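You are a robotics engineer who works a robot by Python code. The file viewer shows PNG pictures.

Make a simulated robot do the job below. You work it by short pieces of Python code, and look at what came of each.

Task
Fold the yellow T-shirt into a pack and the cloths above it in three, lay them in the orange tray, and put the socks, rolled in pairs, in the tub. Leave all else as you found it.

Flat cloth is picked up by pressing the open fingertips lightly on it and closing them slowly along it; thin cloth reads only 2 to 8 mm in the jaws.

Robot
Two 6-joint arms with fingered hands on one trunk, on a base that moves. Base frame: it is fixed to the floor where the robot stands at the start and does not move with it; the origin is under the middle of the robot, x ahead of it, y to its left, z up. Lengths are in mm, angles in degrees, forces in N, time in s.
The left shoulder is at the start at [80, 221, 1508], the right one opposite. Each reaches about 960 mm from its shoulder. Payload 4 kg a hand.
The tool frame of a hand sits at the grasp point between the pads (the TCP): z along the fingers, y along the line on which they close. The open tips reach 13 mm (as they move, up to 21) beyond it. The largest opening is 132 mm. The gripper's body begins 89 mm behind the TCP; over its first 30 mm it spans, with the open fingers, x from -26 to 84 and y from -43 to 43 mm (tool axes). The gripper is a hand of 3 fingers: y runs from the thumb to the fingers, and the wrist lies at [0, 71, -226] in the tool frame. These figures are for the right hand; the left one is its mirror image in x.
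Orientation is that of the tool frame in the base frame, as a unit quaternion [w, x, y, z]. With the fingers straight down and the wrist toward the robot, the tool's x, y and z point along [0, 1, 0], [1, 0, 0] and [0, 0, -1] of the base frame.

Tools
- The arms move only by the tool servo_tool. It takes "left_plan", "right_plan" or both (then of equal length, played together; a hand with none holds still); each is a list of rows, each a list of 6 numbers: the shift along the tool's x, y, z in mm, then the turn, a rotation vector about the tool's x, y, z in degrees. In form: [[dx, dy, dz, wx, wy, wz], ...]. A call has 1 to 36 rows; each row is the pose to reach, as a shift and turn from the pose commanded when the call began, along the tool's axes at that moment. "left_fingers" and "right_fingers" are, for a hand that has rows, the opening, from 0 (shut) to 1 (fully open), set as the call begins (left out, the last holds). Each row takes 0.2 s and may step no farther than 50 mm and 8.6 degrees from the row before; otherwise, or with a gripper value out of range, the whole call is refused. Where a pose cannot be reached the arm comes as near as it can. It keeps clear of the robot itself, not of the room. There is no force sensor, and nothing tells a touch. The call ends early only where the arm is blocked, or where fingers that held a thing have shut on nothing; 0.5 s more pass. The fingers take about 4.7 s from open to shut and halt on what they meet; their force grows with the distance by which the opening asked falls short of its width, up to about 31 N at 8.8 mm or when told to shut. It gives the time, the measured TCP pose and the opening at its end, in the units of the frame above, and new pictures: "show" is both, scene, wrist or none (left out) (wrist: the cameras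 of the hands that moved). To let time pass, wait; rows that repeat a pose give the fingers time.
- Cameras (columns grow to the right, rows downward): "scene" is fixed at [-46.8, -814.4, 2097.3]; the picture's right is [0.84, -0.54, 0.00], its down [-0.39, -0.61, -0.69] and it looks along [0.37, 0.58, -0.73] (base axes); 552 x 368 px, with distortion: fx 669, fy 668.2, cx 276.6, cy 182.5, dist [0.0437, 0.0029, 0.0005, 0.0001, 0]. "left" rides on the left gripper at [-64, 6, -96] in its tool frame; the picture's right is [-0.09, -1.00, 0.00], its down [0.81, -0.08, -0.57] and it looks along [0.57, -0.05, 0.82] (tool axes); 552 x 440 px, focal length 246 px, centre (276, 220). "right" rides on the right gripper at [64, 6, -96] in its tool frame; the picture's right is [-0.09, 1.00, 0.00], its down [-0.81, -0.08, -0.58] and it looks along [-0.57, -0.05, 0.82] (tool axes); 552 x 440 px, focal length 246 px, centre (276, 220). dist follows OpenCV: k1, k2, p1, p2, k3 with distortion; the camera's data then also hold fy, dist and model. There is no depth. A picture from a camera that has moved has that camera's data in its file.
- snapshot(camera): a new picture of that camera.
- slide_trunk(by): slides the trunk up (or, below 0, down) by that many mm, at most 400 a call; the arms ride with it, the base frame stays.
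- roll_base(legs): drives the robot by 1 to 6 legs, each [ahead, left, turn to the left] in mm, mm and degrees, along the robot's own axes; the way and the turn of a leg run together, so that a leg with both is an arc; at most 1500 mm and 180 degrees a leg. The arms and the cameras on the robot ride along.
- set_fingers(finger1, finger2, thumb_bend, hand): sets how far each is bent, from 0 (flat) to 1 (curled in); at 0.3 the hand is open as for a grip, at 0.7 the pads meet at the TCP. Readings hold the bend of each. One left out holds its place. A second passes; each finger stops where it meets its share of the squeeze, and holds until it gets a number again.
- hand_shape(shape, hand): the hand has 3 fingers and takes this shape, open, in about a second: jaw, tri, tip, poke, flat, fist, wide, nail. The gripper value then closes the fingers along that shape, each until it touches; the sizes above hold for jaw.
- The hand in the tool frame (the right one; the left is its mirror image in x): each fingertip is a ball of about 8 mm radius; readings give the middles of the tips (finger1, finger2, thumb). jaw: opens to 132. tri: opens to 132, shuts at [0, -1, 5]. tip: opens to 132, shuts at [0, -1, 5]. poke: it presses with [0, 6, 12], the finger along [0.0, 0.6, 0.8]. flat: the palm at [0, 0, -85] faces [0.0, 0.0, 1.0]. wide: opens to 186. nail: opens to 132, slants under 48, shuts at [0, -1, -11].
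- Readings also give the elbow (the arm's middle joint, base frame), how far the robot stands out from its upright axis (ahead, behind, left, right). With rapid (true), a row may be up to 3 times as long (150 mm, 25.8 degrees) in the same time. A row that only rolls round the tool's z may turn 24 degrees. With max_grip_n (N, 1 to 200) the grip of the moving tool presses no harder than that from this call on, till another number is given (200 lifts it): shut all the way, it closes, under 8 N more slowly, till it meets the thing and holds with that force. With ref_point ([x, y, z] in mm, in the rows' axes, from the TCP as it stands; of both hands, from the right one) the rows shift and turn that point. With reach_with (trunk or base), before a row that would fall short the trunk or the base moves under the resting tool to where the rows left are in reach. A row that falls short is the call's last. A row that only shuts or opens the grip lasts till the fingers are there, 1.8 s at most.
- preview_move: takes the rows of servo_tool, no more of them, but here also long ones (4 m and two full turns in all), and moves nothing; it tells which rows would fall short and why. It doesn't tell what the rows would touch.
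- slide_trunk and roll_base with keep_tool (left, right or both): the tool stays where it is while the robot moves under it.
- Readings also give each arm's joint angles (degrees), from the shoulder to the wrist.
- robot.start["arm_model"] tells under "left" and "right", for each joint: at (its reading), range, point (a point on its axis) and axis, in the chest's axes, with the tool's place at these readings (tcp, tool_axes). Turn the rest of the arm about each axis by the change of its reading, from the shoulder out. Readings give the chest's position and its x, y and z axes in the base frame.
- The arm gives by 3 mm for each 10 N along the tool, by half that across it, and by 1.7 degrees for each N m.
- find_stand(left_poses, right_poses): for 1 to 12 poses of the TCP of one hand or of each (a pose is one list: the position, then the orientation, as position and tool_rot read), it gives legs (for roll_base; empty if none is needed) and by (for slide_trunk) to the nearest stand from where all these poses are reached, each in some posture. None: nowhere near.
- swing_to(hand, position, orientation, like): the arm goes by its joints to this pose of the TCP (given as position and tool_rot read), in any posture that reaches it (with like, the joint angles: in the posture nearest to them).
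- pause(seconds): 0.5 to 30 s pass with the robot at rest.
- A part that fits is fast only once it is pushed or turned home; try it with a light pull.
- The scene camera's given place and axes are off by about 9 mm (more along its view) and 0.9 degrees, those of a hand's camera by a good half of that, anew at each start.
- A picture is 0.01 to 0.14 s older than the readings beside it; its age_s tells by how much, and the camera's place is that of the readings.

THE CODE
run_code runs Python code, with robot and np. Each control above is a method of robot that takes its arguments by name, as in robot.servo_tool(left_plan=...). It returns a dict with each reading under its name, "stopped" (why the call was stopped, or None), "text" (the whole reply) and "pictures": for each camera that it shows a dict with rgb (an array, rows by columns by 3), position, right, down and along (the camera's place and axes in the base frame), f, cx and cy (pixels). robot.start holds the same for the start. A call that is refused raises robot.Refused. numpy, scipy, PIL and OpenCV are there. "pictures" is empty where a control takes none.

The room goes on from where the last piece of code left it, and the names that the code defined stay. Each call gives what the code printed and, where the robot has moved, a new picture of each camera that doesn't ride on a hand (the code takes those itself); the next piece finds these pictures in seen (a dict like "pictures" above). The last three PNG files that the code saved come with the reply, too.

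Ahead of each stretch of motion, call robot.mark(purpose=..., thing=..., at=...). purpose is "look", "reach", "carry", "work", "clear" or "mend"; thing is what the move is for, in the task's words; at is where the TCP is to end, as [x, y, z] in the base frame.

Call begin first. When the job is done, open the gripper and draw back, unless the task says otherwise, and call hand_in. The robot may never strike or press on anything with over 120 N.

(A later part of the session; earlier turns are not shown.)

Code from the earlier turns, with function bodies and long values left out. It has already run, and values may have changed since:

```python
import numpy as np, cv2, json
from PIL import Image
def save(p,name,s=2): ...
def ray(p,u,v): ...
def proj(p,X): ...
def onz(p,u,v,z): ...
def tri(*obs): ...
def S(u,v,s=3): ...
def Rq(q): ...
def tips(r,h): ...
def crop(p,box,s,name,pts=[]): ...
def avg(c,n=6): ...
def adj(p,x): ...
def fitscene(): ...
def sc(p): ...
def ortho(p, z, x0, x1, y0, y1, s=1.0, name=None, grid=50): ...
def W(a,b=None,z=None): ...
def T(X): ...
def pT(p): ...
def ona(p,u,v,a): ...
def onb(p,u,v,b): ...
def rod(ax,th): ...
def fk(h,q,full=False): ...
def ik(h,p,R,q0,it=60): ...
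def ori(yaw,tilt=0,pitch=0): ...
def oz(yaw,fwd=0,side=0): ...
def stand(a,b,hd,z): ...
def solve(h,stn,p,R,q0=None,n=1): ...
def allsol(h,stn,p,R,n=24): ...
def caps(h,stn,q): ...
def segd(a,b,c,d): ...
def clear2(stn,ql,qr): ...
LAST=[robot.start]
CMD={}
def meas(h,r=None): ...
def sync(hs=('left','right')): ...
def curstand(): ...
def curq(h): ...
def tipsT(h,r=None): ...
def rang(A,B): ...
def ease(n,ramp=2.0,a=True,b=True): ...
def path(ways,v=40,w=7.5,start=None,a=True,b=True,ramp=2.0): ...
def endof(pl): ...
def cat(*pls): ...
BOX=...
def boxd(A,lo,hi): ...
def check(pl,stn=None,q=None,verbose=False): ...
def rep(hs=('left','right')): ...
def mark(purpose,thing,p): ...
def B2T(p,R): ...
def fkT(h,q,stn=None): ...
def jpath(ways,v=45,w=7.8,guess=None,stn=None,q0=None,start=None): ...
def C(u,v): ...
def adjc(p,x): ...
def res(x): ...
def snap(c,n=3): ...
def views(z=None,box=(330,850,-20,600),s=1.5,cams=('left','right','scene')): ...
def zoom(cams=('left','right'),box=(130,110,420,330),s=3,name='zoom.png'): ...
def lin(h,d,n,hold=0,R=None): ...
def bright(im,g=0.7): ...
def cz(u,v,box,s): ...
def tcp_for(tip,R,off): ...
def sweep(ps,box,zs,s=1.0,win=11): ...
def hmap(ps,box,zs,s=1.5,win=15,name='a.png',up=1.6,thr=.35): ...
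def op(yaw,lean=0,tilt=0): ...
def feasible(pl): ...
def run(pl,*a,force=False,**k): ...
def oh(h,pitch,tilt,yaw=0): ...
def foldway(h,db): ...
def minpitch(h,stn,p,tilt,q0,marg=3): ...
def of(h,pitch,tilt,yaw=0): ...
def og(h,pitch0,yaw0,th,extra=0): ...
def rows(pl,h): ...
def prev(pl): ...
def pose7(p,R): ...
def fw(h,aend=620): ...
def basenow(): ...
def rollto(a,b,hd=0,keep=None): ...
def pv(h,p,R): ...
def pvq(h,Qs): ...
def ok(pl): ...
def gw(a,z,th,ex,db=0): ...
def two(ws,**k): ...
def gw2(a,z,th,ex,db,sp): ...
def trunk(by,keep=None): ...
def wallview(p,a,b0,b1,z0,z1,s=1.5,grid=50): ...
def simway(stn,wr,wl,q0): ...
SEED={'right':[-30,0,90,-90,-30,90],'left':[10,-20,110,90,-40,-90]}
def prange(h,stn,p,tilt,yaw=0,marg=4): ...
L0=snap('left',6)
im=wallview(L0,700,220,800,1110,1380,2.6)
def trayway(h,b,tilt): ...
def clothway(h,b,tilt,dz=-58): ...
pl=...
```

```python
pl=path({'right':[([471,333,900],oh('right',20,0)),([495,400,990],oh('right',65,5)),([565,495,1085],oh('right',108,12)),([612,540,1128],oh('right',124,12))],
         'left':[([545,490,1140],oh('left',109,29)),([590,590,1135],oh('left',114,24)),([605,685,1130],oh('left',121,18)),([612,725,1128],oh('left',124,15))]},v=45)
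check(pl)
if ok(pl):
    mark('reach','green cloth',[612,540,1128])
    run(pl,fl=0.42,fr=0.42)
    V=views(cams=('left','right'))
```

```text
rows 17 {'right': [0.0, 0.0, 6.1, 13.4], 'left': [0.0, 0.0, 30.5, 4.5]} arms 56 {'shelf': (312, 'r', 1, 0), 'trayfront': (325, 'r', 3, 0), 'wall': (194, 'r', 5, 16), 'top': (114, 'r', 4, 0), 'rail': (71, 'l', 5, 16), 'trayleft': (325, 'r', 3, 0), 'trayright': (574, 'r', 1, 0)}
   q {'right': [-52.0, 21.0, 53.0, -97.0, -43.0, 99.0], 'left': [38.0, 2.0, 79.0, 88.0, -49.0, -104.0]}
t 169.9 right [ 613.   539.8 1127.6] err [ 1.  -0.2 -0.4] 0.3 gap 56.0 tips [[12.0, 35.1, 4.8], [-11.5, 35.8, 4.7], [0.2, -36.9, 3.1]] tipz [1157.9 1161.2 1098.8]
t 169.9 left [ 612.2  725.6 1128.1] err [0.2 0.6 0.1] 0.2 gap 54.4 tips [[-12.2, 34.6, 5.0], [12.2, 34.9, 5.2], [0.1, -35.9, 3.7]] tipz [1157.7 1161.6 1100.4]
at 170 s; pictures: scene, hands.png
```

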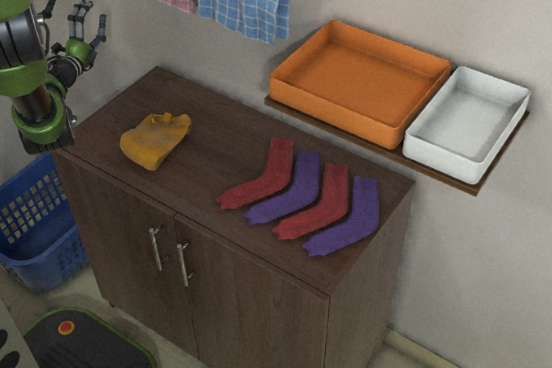

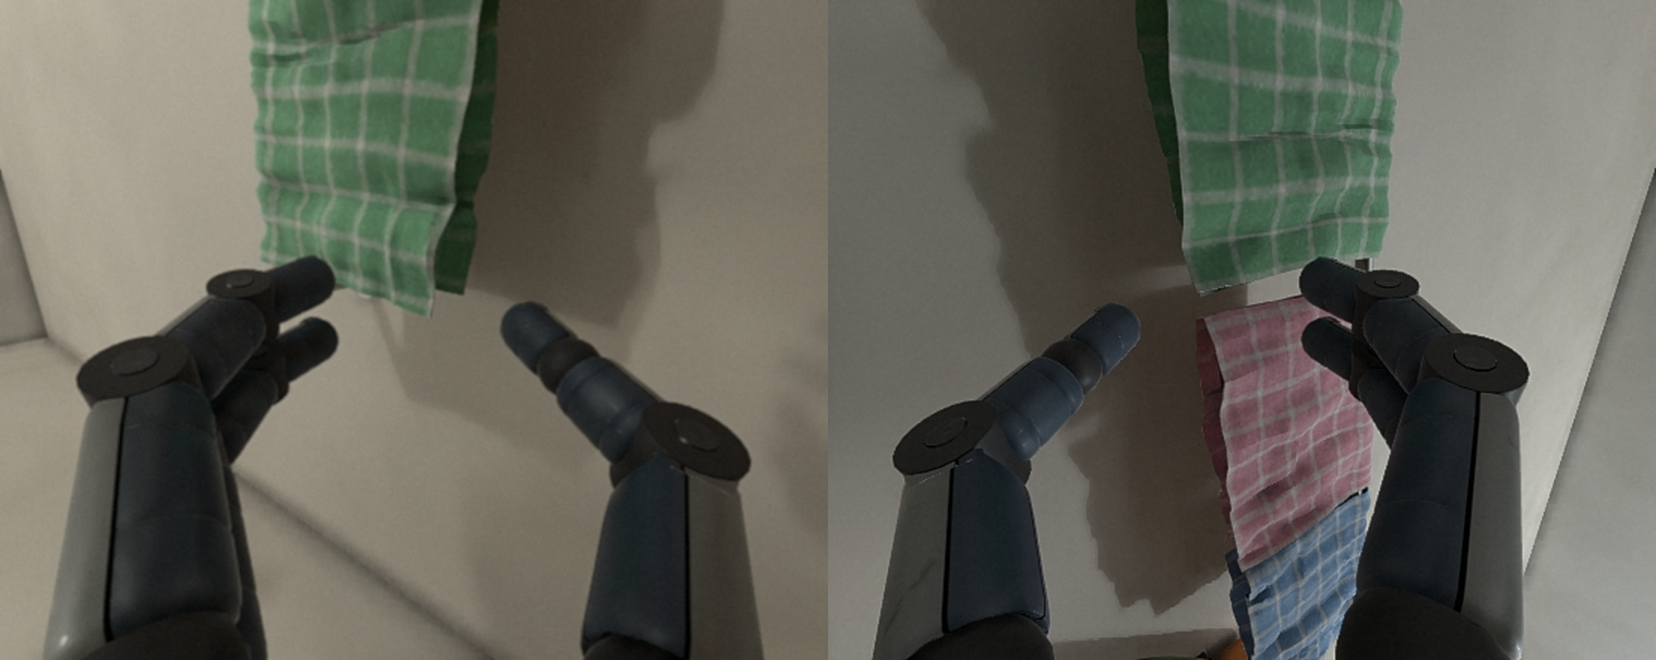

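```python
L1=snap('left',6); R1c=snap('right',6)
bl=(230,60,360,230); br=(190,50,320,290)
a_=bright(crop(L1,bl,6,'a.png')); Image.fromarray(a_).save('a.png')
b_=bright(crop(R1c,br,5,'b.png'),0.6); Image.fromarray(b_).save('b.png')
print(L1['position'],R1c['position'])
```

```text
[ 516.8  686.2 1072. ] [ 512.9  586.5 1076.1]
at 170 s; pictures: a.png, b.png
```

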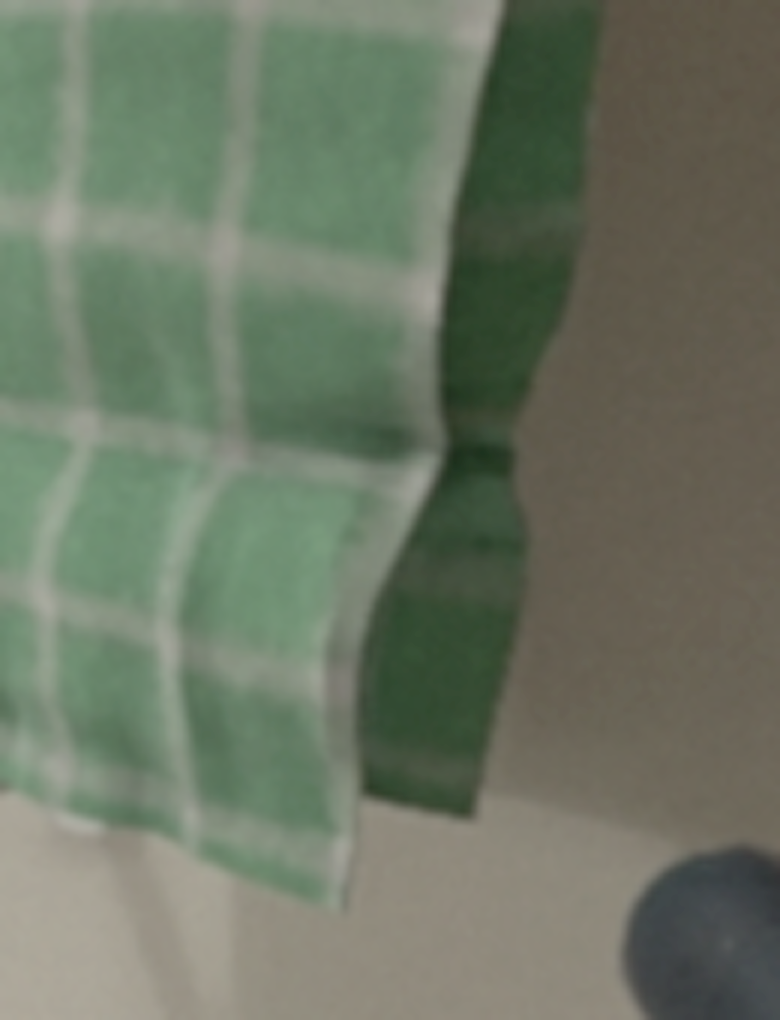

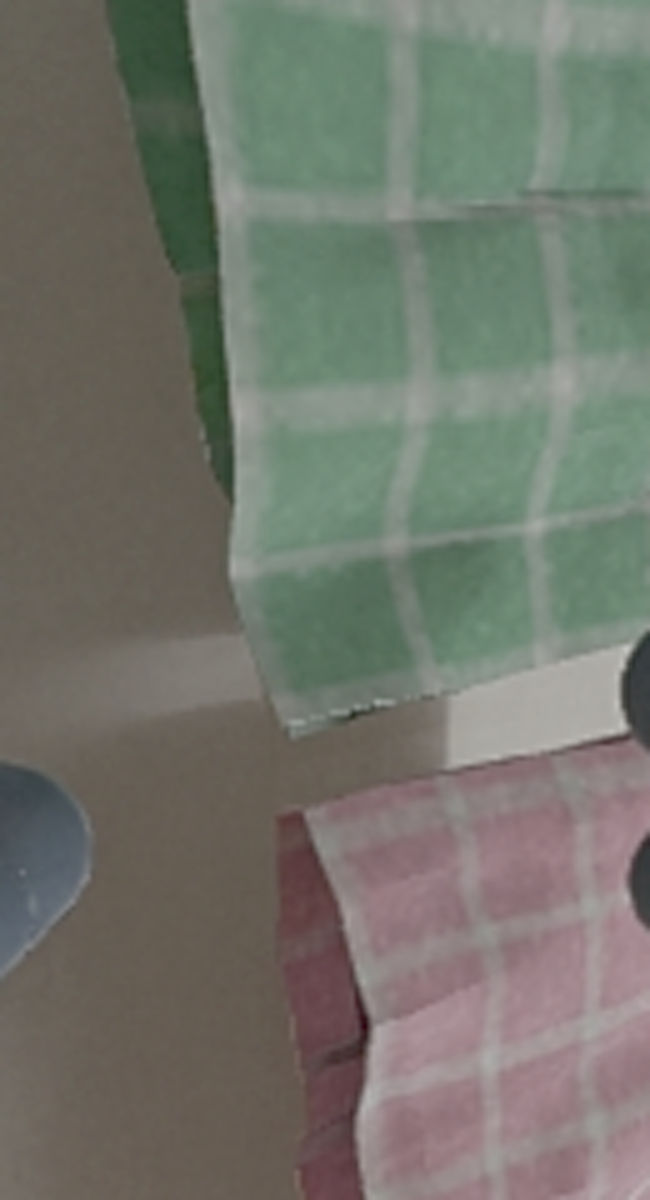

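```python
b0=(160,200,330,420)
def o0(u,v): return (L0,*cz(u,v,b0,5))
def o1(u,v): return (L1,*cz(u,v,bl,6))
def o2(u,v): return (R1c,*cz(u,v,br,5))
for nm,ob in dict(FL=(o0(585,1027),o1(345,910)),BL=(o0(638,925),o1(473,820)),s7=(o0(600,920),o1(355,690)),s6=(o0(623,785),o1(440,465)),s5=(o0(632,745),o1(440,310)),
                  FR=(o0(692,225),o2(283,727)),BR=(o0(672,187),o2(290,738)),s1=(o0(686,313),o2(232,578)),s2=(o0(675,425),o2(232,408)),s3=(o0(660,535),o2(220,200)),
                  r1s1=(o0(580,302),o2(397,545)),r2s1=(o0(478,292),o2(538,527)),r1s0=(o0(580,215),o2(428,690)),
                  pinkFL=(o0(683,150),o2(303,812))).items(): print(nm,*tri(*ob))
```

```text
FL [ 706.8  756.3 1175.9] [0.1, 0.1]
BL [ 735.5  745.2 1168.6] [0.9, 0.9]
s7 [ 703.3  721.3 1174.7] [1.5, 1.5]
s6 [ 718.9  690.4 1173.8] [0.8, 0.8]
s5 [ 707.8  670.6 1170.5] [1.1, 1.1]
FR [ 710.7  522.2 1165.3] [0.5, 0.5]
BR [ 726.3  514.7 1174. ] [1.1, 1.1]
s1 [ 721.9  548.6 1165.6] [1.8, 1.8]
s2 [ 711.   577.5 1164.8] [1.1, 1.1]
s3 [ 707.2  607.4 1165.8] [1.0, 1.0]
r1s1 [ 716.8  549.2 1196.4] [0.4, 0.4]
r2s1 [ 710.   548.8 1224.6] [0.4, 0.4]
r1s0 [ 708.9  522.8 1195.9] [0.8, 0.8]
pinkFL [ 716.7  502.7 1170.1] [1.0, 1.0]
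at 170 s; pictures: none, as the robot has not moved
```

```python
for z in (1170,1174):
    print(z,[onz(*o2(u,v),z).round().tolist() for u,v in ((232,510),(205,455),(180,285),(160,225),(125,100),(105,0))])
print([onz(*o1(u,v),1169).round().tolist() for u,v in ((473,820),(527,540),(515,440),(570,290),(602,0))])
print([onz(*o1(u,v),1175).round().tolist() for u,v in ((345,910),(358,780),(358,660),(385,570),(440,465))])
b2=(225,130,290,215); Image.fromarray(bright(crop(R1c,b2,12,'b.png'),0.55)).save('b.png')
b3=(250,215,315,275); Image.fromarray(bright(crop(L0,b3,14,'a.png'),0.7)).save('a.png')
```

```text
1170 [[732.0, 558.0, 1170.0], [740.0, 568.0, 1170.0], [740.0, 597.0, 1170.0], [745.0, 607.0, 1170.0], [752.0, 628.0, 1170.0], [754.0, 643.0, 1170.0]]
1174 [[741.0, 557.0, 1174.0], [750.0, 567.0, 1174.0], [750.0, 597.0, 1174.0], [755.0, 608.0, 1174.0], [762.0, 629.0, 1174.0], [764.0, 645.0, 1174.0]]
[[734.0, 745.0, 1169.0], [741.0, 701.0, 1169.0], [731.0, 686.0, 1169.0], [744.0, 665.0, 1169.0], [741.0, 628.0, 1169.0]]
[[705.0, 756.0, 1175.0], [705.0, 735.0, 1175.0], [701.0, 717.0, 1175.0], [706.0, 705.0, 1175.0], [720.0, 691.0, 1175.0]]
at 170 s; pictures: b.png, a.png
```

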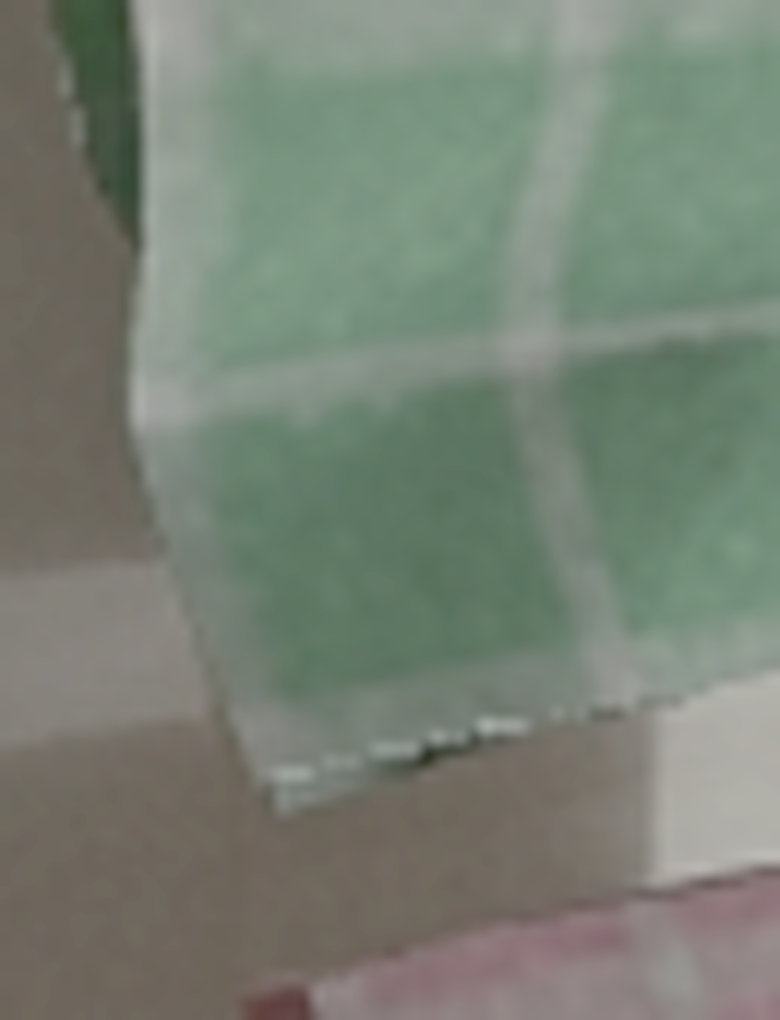

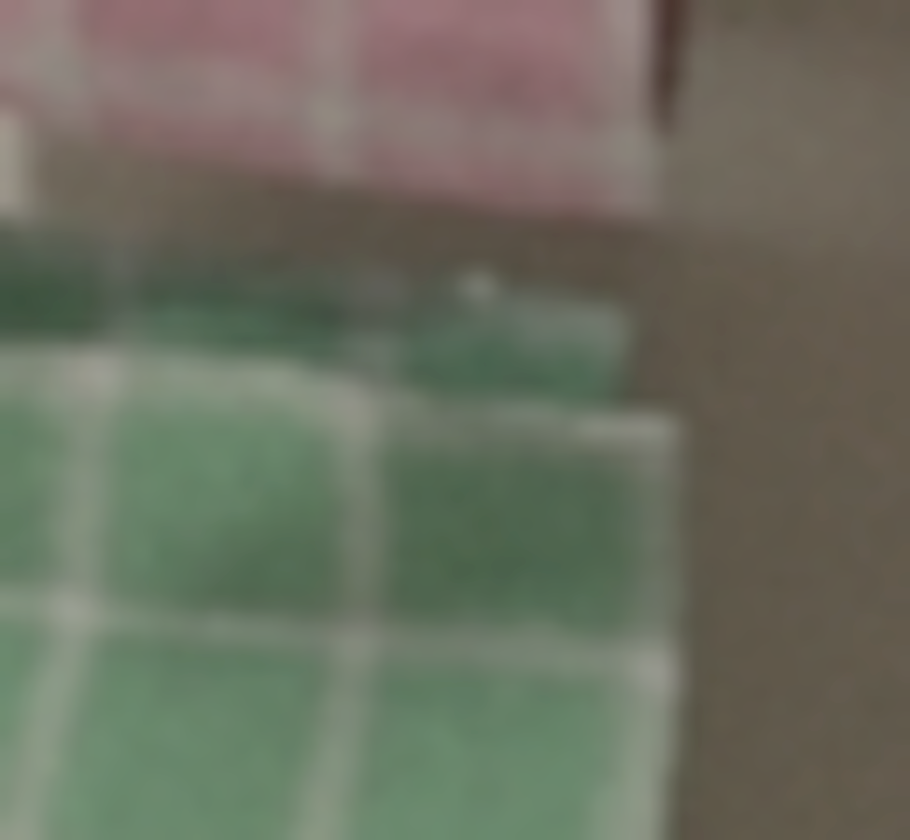

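```python
pl=path({'right':[([672,542,1158],oh('right',126,12)),([709,543,1186],oh('right',127,12))],'left':[([668,732,1164],oh('left',126,15)),([701,734,1195],oh('left',127,15))]},v=30)
check(pl)
if ok(pl):
    mark('reach','green cloth',[709,543,1186])
    run(pl)
    V=views(cams=('left','right'))
```

```text
rows 6 {'right': [0.0, 0.0, 39.8, 2.9], 'left': [0.0, 0.0, 66.9, 2.6]} arms 65 {'shelf': (372, 'r', 1, 5), 'trayfront': (379, 'r', 1, 5), 'wall': (97, 'r', 5, 5), 'top': (174, 'r', 3, 0), 'rail': (-36, 'r', 5, 5), 'trayleft': (379, 'r', 1, 5), 'trayright': (626, 'r', 0, 5)}
   q {'right': [-44.0, 33.0, 42.0, -105.0, -36.0, 103.0], 'left': [32.0, 13.0, 75.0, 86.0, -43.0, -98.0]}
t 171.8 right [ 710.1  542.8 1185.9] err [ 1.1 -0.2 -0.1] 0.3 gap 56.0 tips [[12.0, 35.1, 4.8], [-11.5, 35.8, 4.7], [0.2, -36.9, 3.1]] tipz [1215.2 1218.6 1158.3]
t 171.8 left [ 701.1  734.7 1195.6] err [0.1 0.7 0.6] 0.2 gap 54.4 tips [[-12.2, 34.6, 5.0], [12.2, 34.9, 5.2], [0.1, -35.9, 3.7]] tipz [1224.3 1228.4 1169.1]
at 172 s; pictures: scene, hands.png
```

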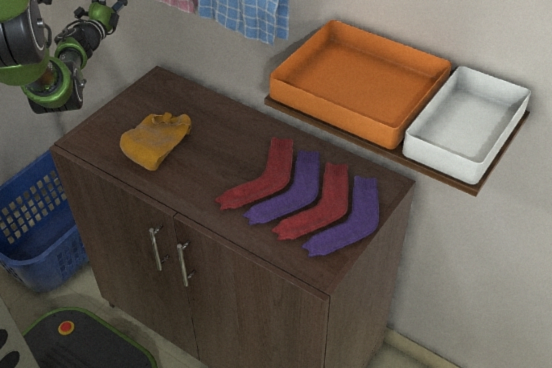

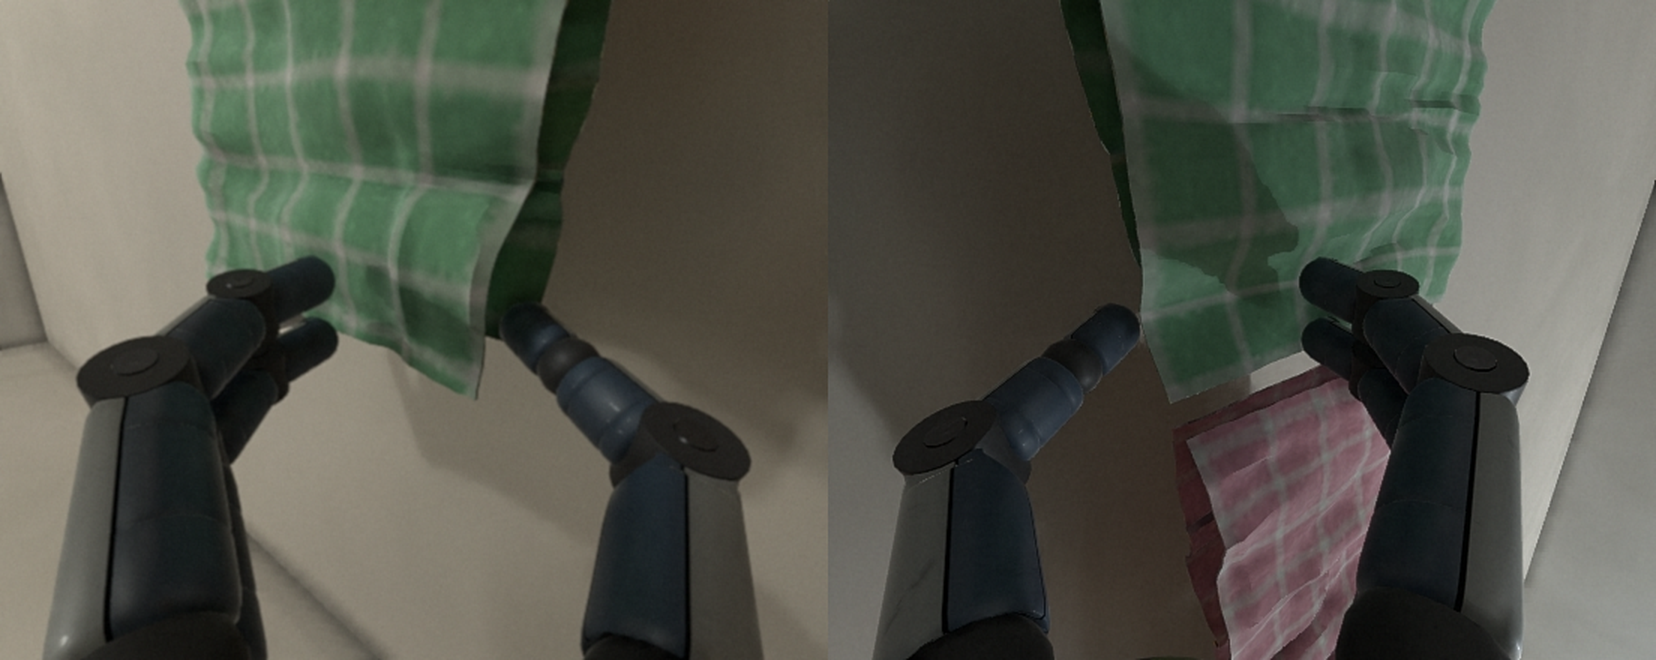

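```python
run({h:lin(h,[0,0,0],1,1) for h in ('left','right')},fl=0,fr=0)
V=views(cams=('left','right'))
```

```text
t 175.5 left [ 700.9  734.7 1195.2] err [-0.1  0.7  0.2] 0.2 gap 0.0 tips [[-12.5, 3.5, 5.7], [12.7, 2.2, 5.2], [0.4, -3.7, 3.3]] tipz [1199.4 1201.9 1194.2]
t 175.5 right [ 710.3  542.8 1186.7] err [ 1.3 -0.2  0.7] 0.4 gap 0.0 tips [[11.8, 5.3, 6.1], [-11.8, 6.3, 5.8], [-0.5, -4.7, 4.5]] tipz [1193.1 1196.6 1185.7]
at 176 s; pictures: scene, hands.png
```

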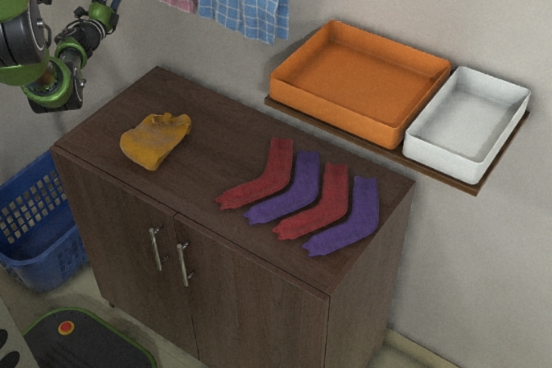

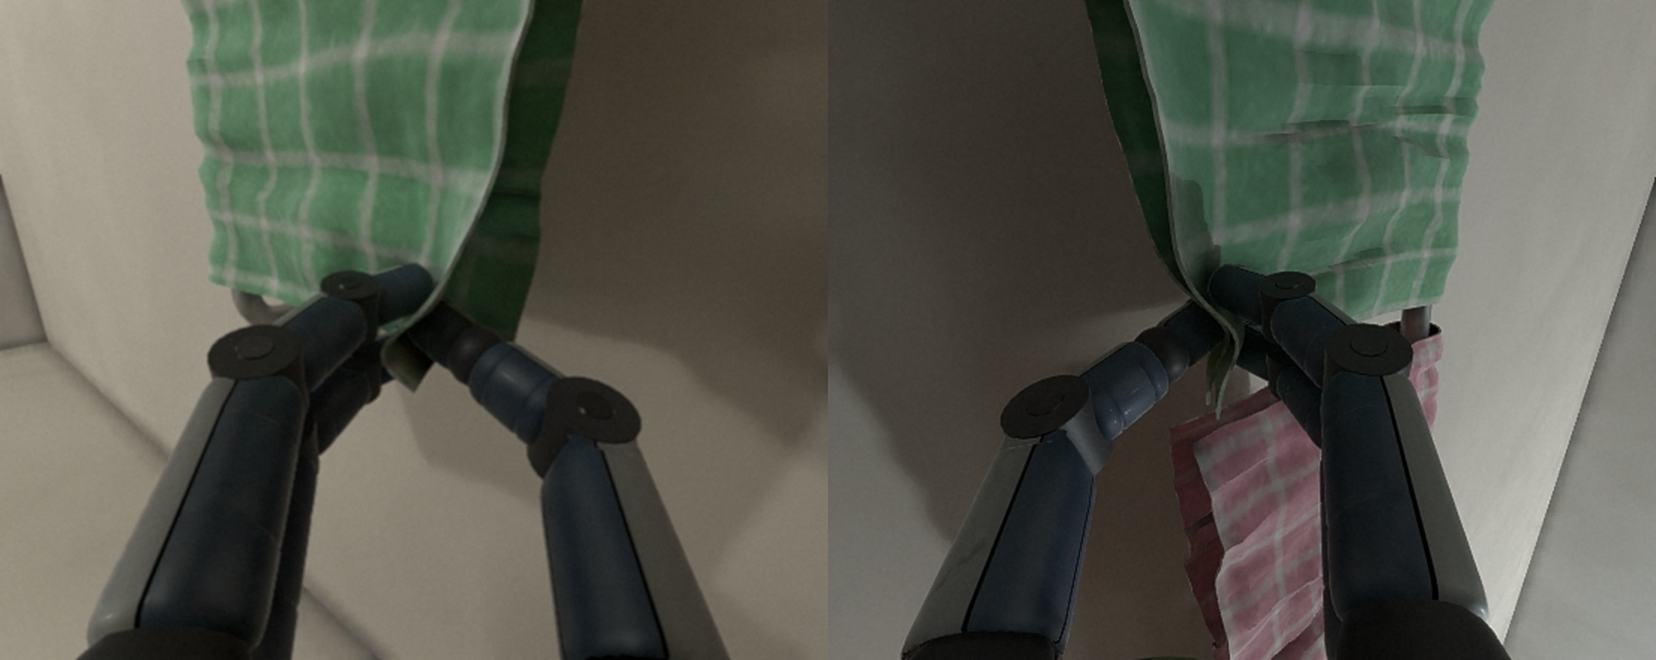

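```python
Rr2=snap('right',8); Image.fromarray(bright(crop(Rr2,(190,110,320,290),6,'b.png'),0.5)).save('b.png')
Ll2=snap('left',8); Image.fromarray(bright(crop(Ll2,(230,110,380,290),6,'a.png'),0.6)).save('a.png')
```

```text
at 176 s; pictures: b.png, a.png
```

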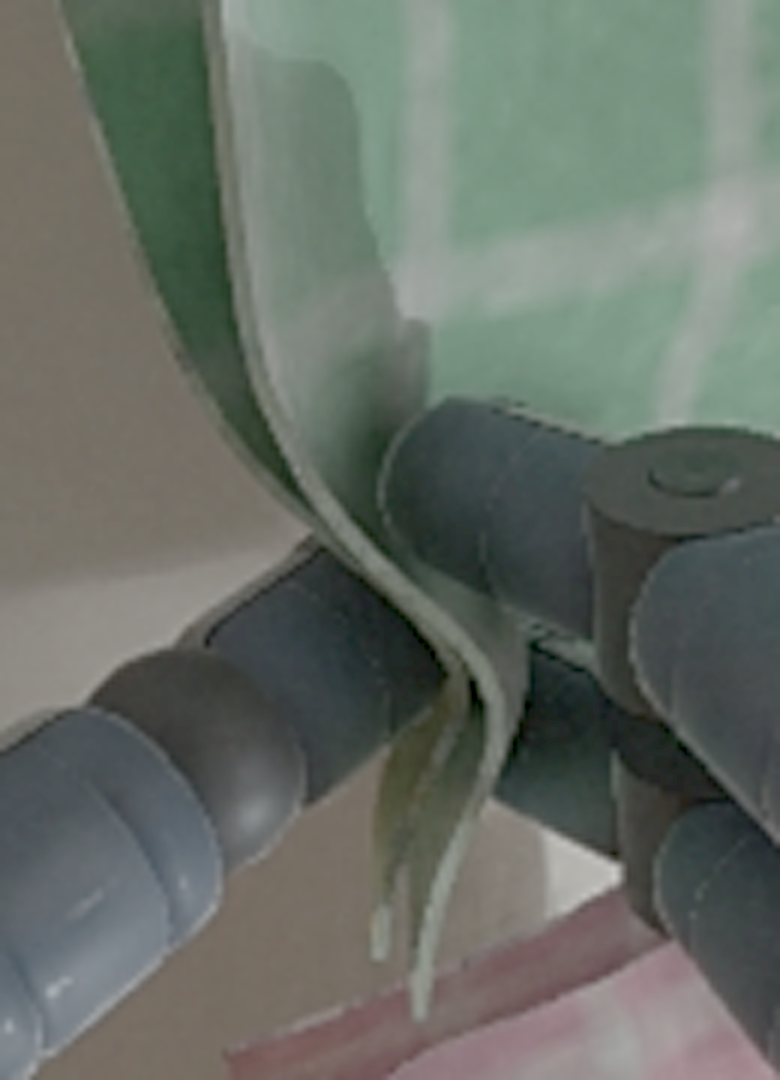

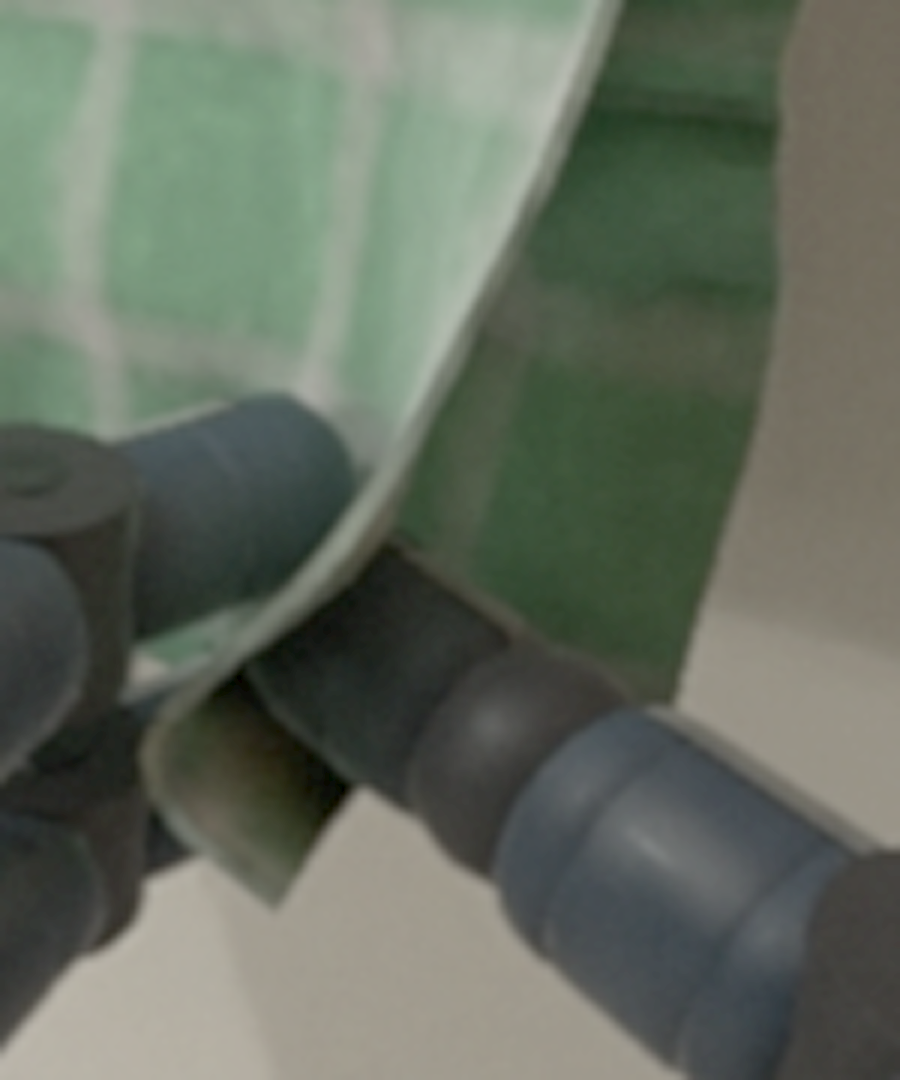

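```python
mark('mend','green cloth',[680,550,1160])
pl=path({'right':[([709,543,1185],oh('right',127,12)),([680,550,1158],oh('right',127,12))],'left':[([700,734,1195],oh('left',127,15)),([645,734,1219],oh('left',123,15))]},v=[30,12])
pl=cat({h:[CMD[h]]*4 for h in pl},pl)
run(pl,fr=0.42)
V=views(cams=('left','right'))
```

```text
t 179.8 right [ 681.   549.8 1158.5] err [ 1.  -0.2  0.5] 0.3 gap 55.0 tips [[12.2, 35.5, 6.1], [-12.2, 36.6, 5.0], [-0.6, -36.9, 4.1]] tipz [1188.9 1192.1 1131.6]
t 179.8 left [ 644.8  734.9 1218.8] err [-0.2  0.9 -0.2] 0.2 gap 0.0 tips [[-12.5, 3.5, 5.7], [12.7, 2.2, 5.2], [0.4, -3.7, 3.3]] tipz [1223.  1225.2 1217.5]
at 180 s; pictures: scene, hands.png
```

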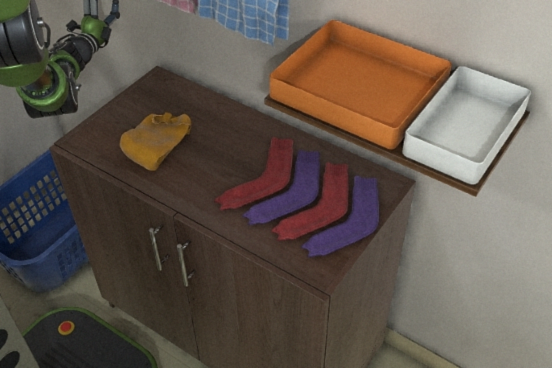

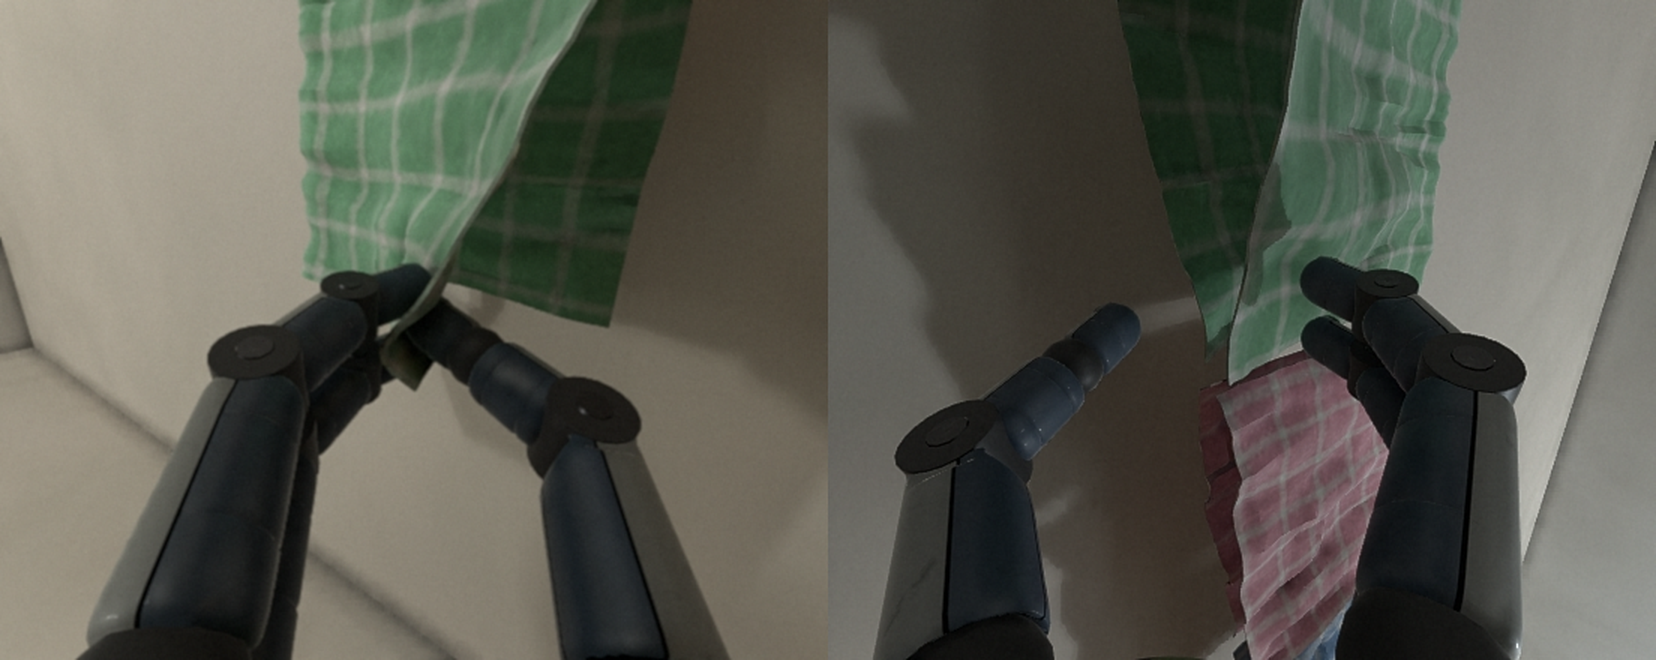

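```python
Rr3=V['right']
def oncyl(p,u,v,r,c=(722,1322)):
    o,d=ray(p,u,v); t=np.linspace(40,400,1441); P=o+t[:,None]*d; e=np.hypot(P[:,0]-c[0],P[:,2]-c[1])-r
    i=np.where(e<0)[0]; return P[i[0]] if len(i) else P[e.argmin()]
for uv in ((1229,383),(1230,350),(1238,315),(1245,265),(1268,180),(1287,120)): print('front',[oncyl(Rr3,*C(*uv),r).round().tolist() for r in (154,157)])
for uv in ((1206,360),(1200,315),(1182,280),(1175,235)): print('back',onz(Rr3,*C(*uv),1173).round())
print(tipsT('right').round())
```

```text
front [[699.0, 516.0, 1170.0], [695.0, 519.0, 1167.0]]
front [[696.0, 532.0, 1170.0], [692.0, 535.0, 1168.0]]
front [[690.0, 549.0, 1171.0], [686.0, 550.0, 1169.0]]
front [[684.0, 568.0, 1173.0], [681.0, 569.0, 1170.0]]
front [[674.0, 594.0, 1176.0], [671.0, 594.0, 1174.0]]
front [[667.0, 608.0, 1178.0], [665.0, 608.0, 1176.0]]
back [ 724.  516. 1173.]
back [ 723.  539. 1173.]
back [ 736.  553. 1173.]
back [ 736.  574. 1173.]
[[ 662.  563. 1189.]
 [ 665.  539. 1192.]
 [ 707.  550. 1132.]]
at 180 s; pictures: none, as the robot has not moved
```

```python
mark('mend','green cloth',[686,540,1190])
run(path({'right':[([686,540,1190],oh('right',127,12))]},v=20))
run({'right':lin('right',[0,0,0],1,1)},fr=0)
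V=views(cams=('left','right'))
```

```text
t 181.0 right [ 685.7  539.7 1190.1] err [-0.3 -0.3  0.1] 0.2 gap 55.0 tips [[12.2, 35.5, 6.1], [-12.2, 36.6, 5.0], [-0.6, -36.9, 4.1]] tipz [1220.5 1223.7 1163.2]
t 183.7 right [ 686.   539.1 1191. ] err [-0.  -0.9  1. ] 0.3 gap 0.0 tips [[11.8, 4.5, 6.1], [-11.8, 2.7, 5.0], [0.5, -6.6, 3.3]] tipz [1196.7 1197.6 1187.6]
at 184 s; pictures: scene, hands.png
```

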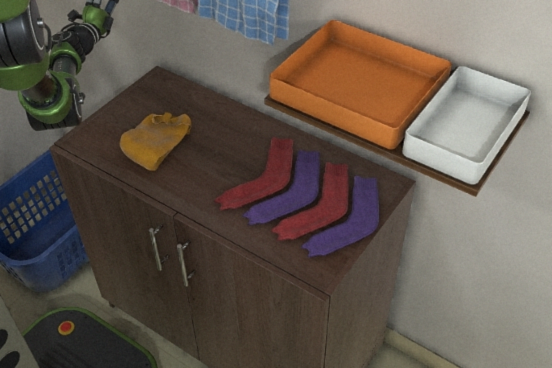

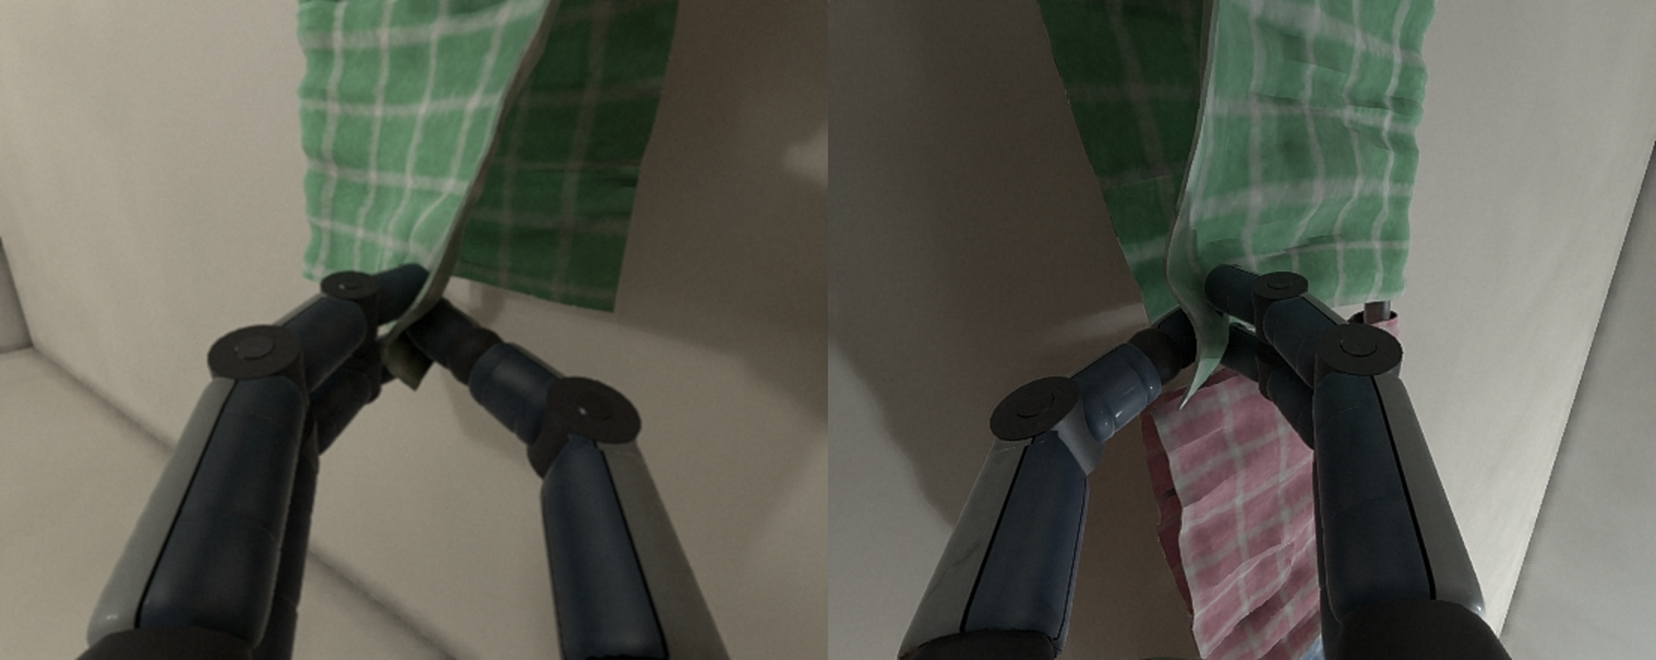

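```python
def offway(h,b,tilt,ztop): return [([622,b,1235],oh(h,119,tilt)),([585,b,1335],oh(h,110,tilt)),([592,b,1450],oh(h,109,tilt)),([612,b,ztop],oh(h,113,tilt))]
pl=path({'right':offway('right',537,12,1587),'left':offway('left',737,15,1587)},v=32)
check(pl)
if ok(pl):
    mark('carry','green cloth',[612,537,1645])
    run(pl); trunk(1585-LAST[0]['chest position'][2])
    V=views(cams=('left','right'))
```

```text
rows 15 {'right': [0.0, 0.0, 28.7, 14.1], 'left': [0.0, 0.0, 16.8, 8.8]} arms 78 {'shelf': (377, 'r', 1, 0), 'trayfront': (387, 'r', 1, 0), 'wall': (133, 'r', 5, 0), 'top': (232, 'r', 3, 0), 'rail': (-3, 'r', 5, 0), 'trayleft': (387, 'r', 1, 0), 'trayright': (621, 'r', 0, 1)}
   q {'right': [-53.0, 44.0, 108.0, -41.0, -86.0, 14.0], 'left': [40.0, 36.0, 128.0, 49.0, -98.0, -18.0]}
t 187.9 right [ 610.8  537.1 1587.3] err [-1.2  0.1  0.3] 0.1 gap 0.0 tips [[11.8, 4.5, 6.1], [-11.8, 2.7, 5.0], [0.5, -6.6, 3.3]] tipz [1592.8 1592.7 1582.5]
t 187.9 left [ 612.1  739.2 1587.2] err [0.1 2.2 0.2] 0.4 gap 0.0 tips [[-12.5, 3.5, 5.7], [12.7, 2.2, 5.2], [0.4, -3.7, 3.3]] tipz [1591.4 1592.4 1585.1]
chest 1585.0 None
at 190 s; pictures: scene, hands.png
```

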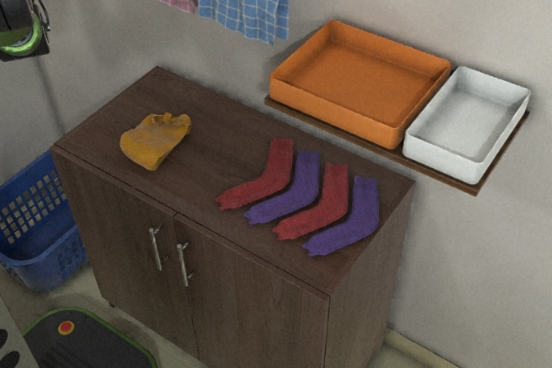

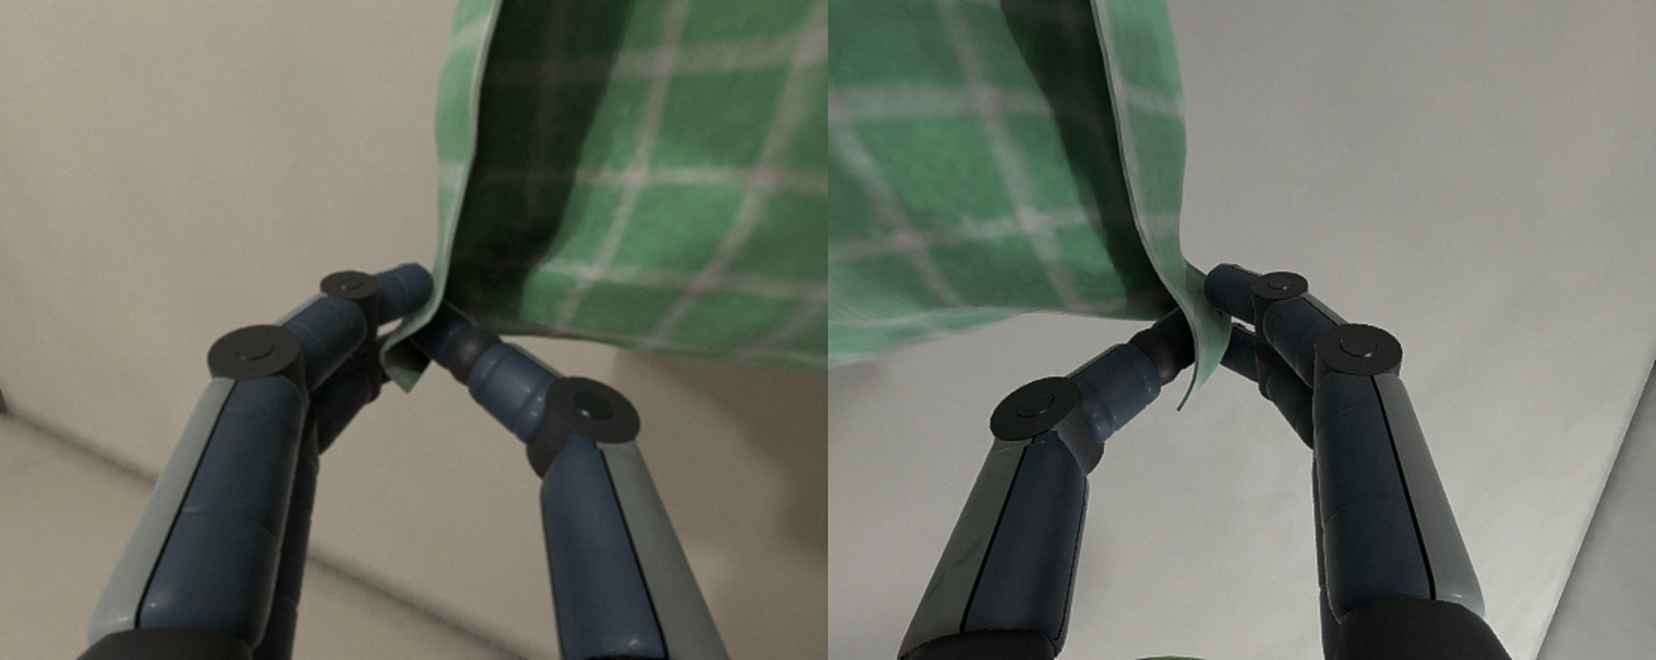

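```python
mark('carry','green cloth',[735,-308,1560])
rollto(8,-150,0)
pl=path({'right':[([615,-60,1630],oh('right',112,12)),([660,-250,1595],oh('right',104,12)),([735,-308,1560],oh('right',95,12))],
         'left':[([615,140,1630],oh('left',112,15)),([660,-50,1595],oh('left',104,15)),([735,-108,1560],oh('left',95,15))]},v=36)
check(pl); print(CMD['right'][0],CMD['left'][0], ok(pl))
```

```text
base (array([   7.8, -153.4]), np.float64(-0.22341130783643237)) None
rows 13 {'right': [0.0, 0.0, 11.2, 6.1], 'left': [0.0, 0.0, 5.4, 7.1]} arms 78 {'shelf': (191, 'r', 1, 12), 'trayfront': (159, 'r', 1, 12), 'wall': (74, 'r', 5, 12), 'top': (399, 'l', 1, 5), 'rail': (196, 'l', 4, 12), 'trayleft': (167, 'l', 1, 12), 'trayright': (159, 'r', 1, 12)}
   q {'right': [-2.0, 37.0, 121.0, 8.0, -103.0, -5.0], 'left': [-16.0, 38.0, 117.0, -2.0, -101.0, -1.0]}
[ 610.7   58.2 1644.4] [ 611.4  260.8 1644.4] True
at 194 s; pictures: scene
```

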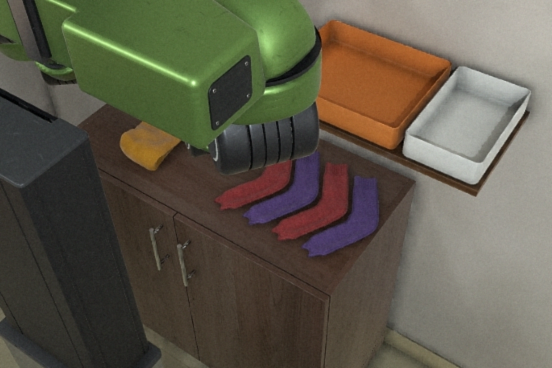

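```python
run(pl)
V=views(cams=('left','right'))
Sc=snap('scene',6); Image.fromarray(bright(crop(Sc,(250,0,552,200),4,'a.png'),0.8)).save('a.png')
```

```text
t 199.0 right [ 735.3 -311.5 1559.8] err [ 0.3 -3.5 -0.2] 0.3 gap 0.0 tips [[11.8, 4.5, 6.1], [-11.8, 2.7, 5.0], [-0.4, -6.0, 2.6]] tipz [1564.6 1563.1 1554.1]
t 199.0 left [ 734.7 -109.6 1560.1] err [-0.3 -1.6  0.1] 0.2 gap 0.0 tips [[-12.5, 3.5, 5.7], [12.7, 2.2, 5.2], [-0.2, -3.6, 2.9]] tipz [1563.7 1563.  1556.7]
at 201 s; pictures: scene, hands.png, a.png
```

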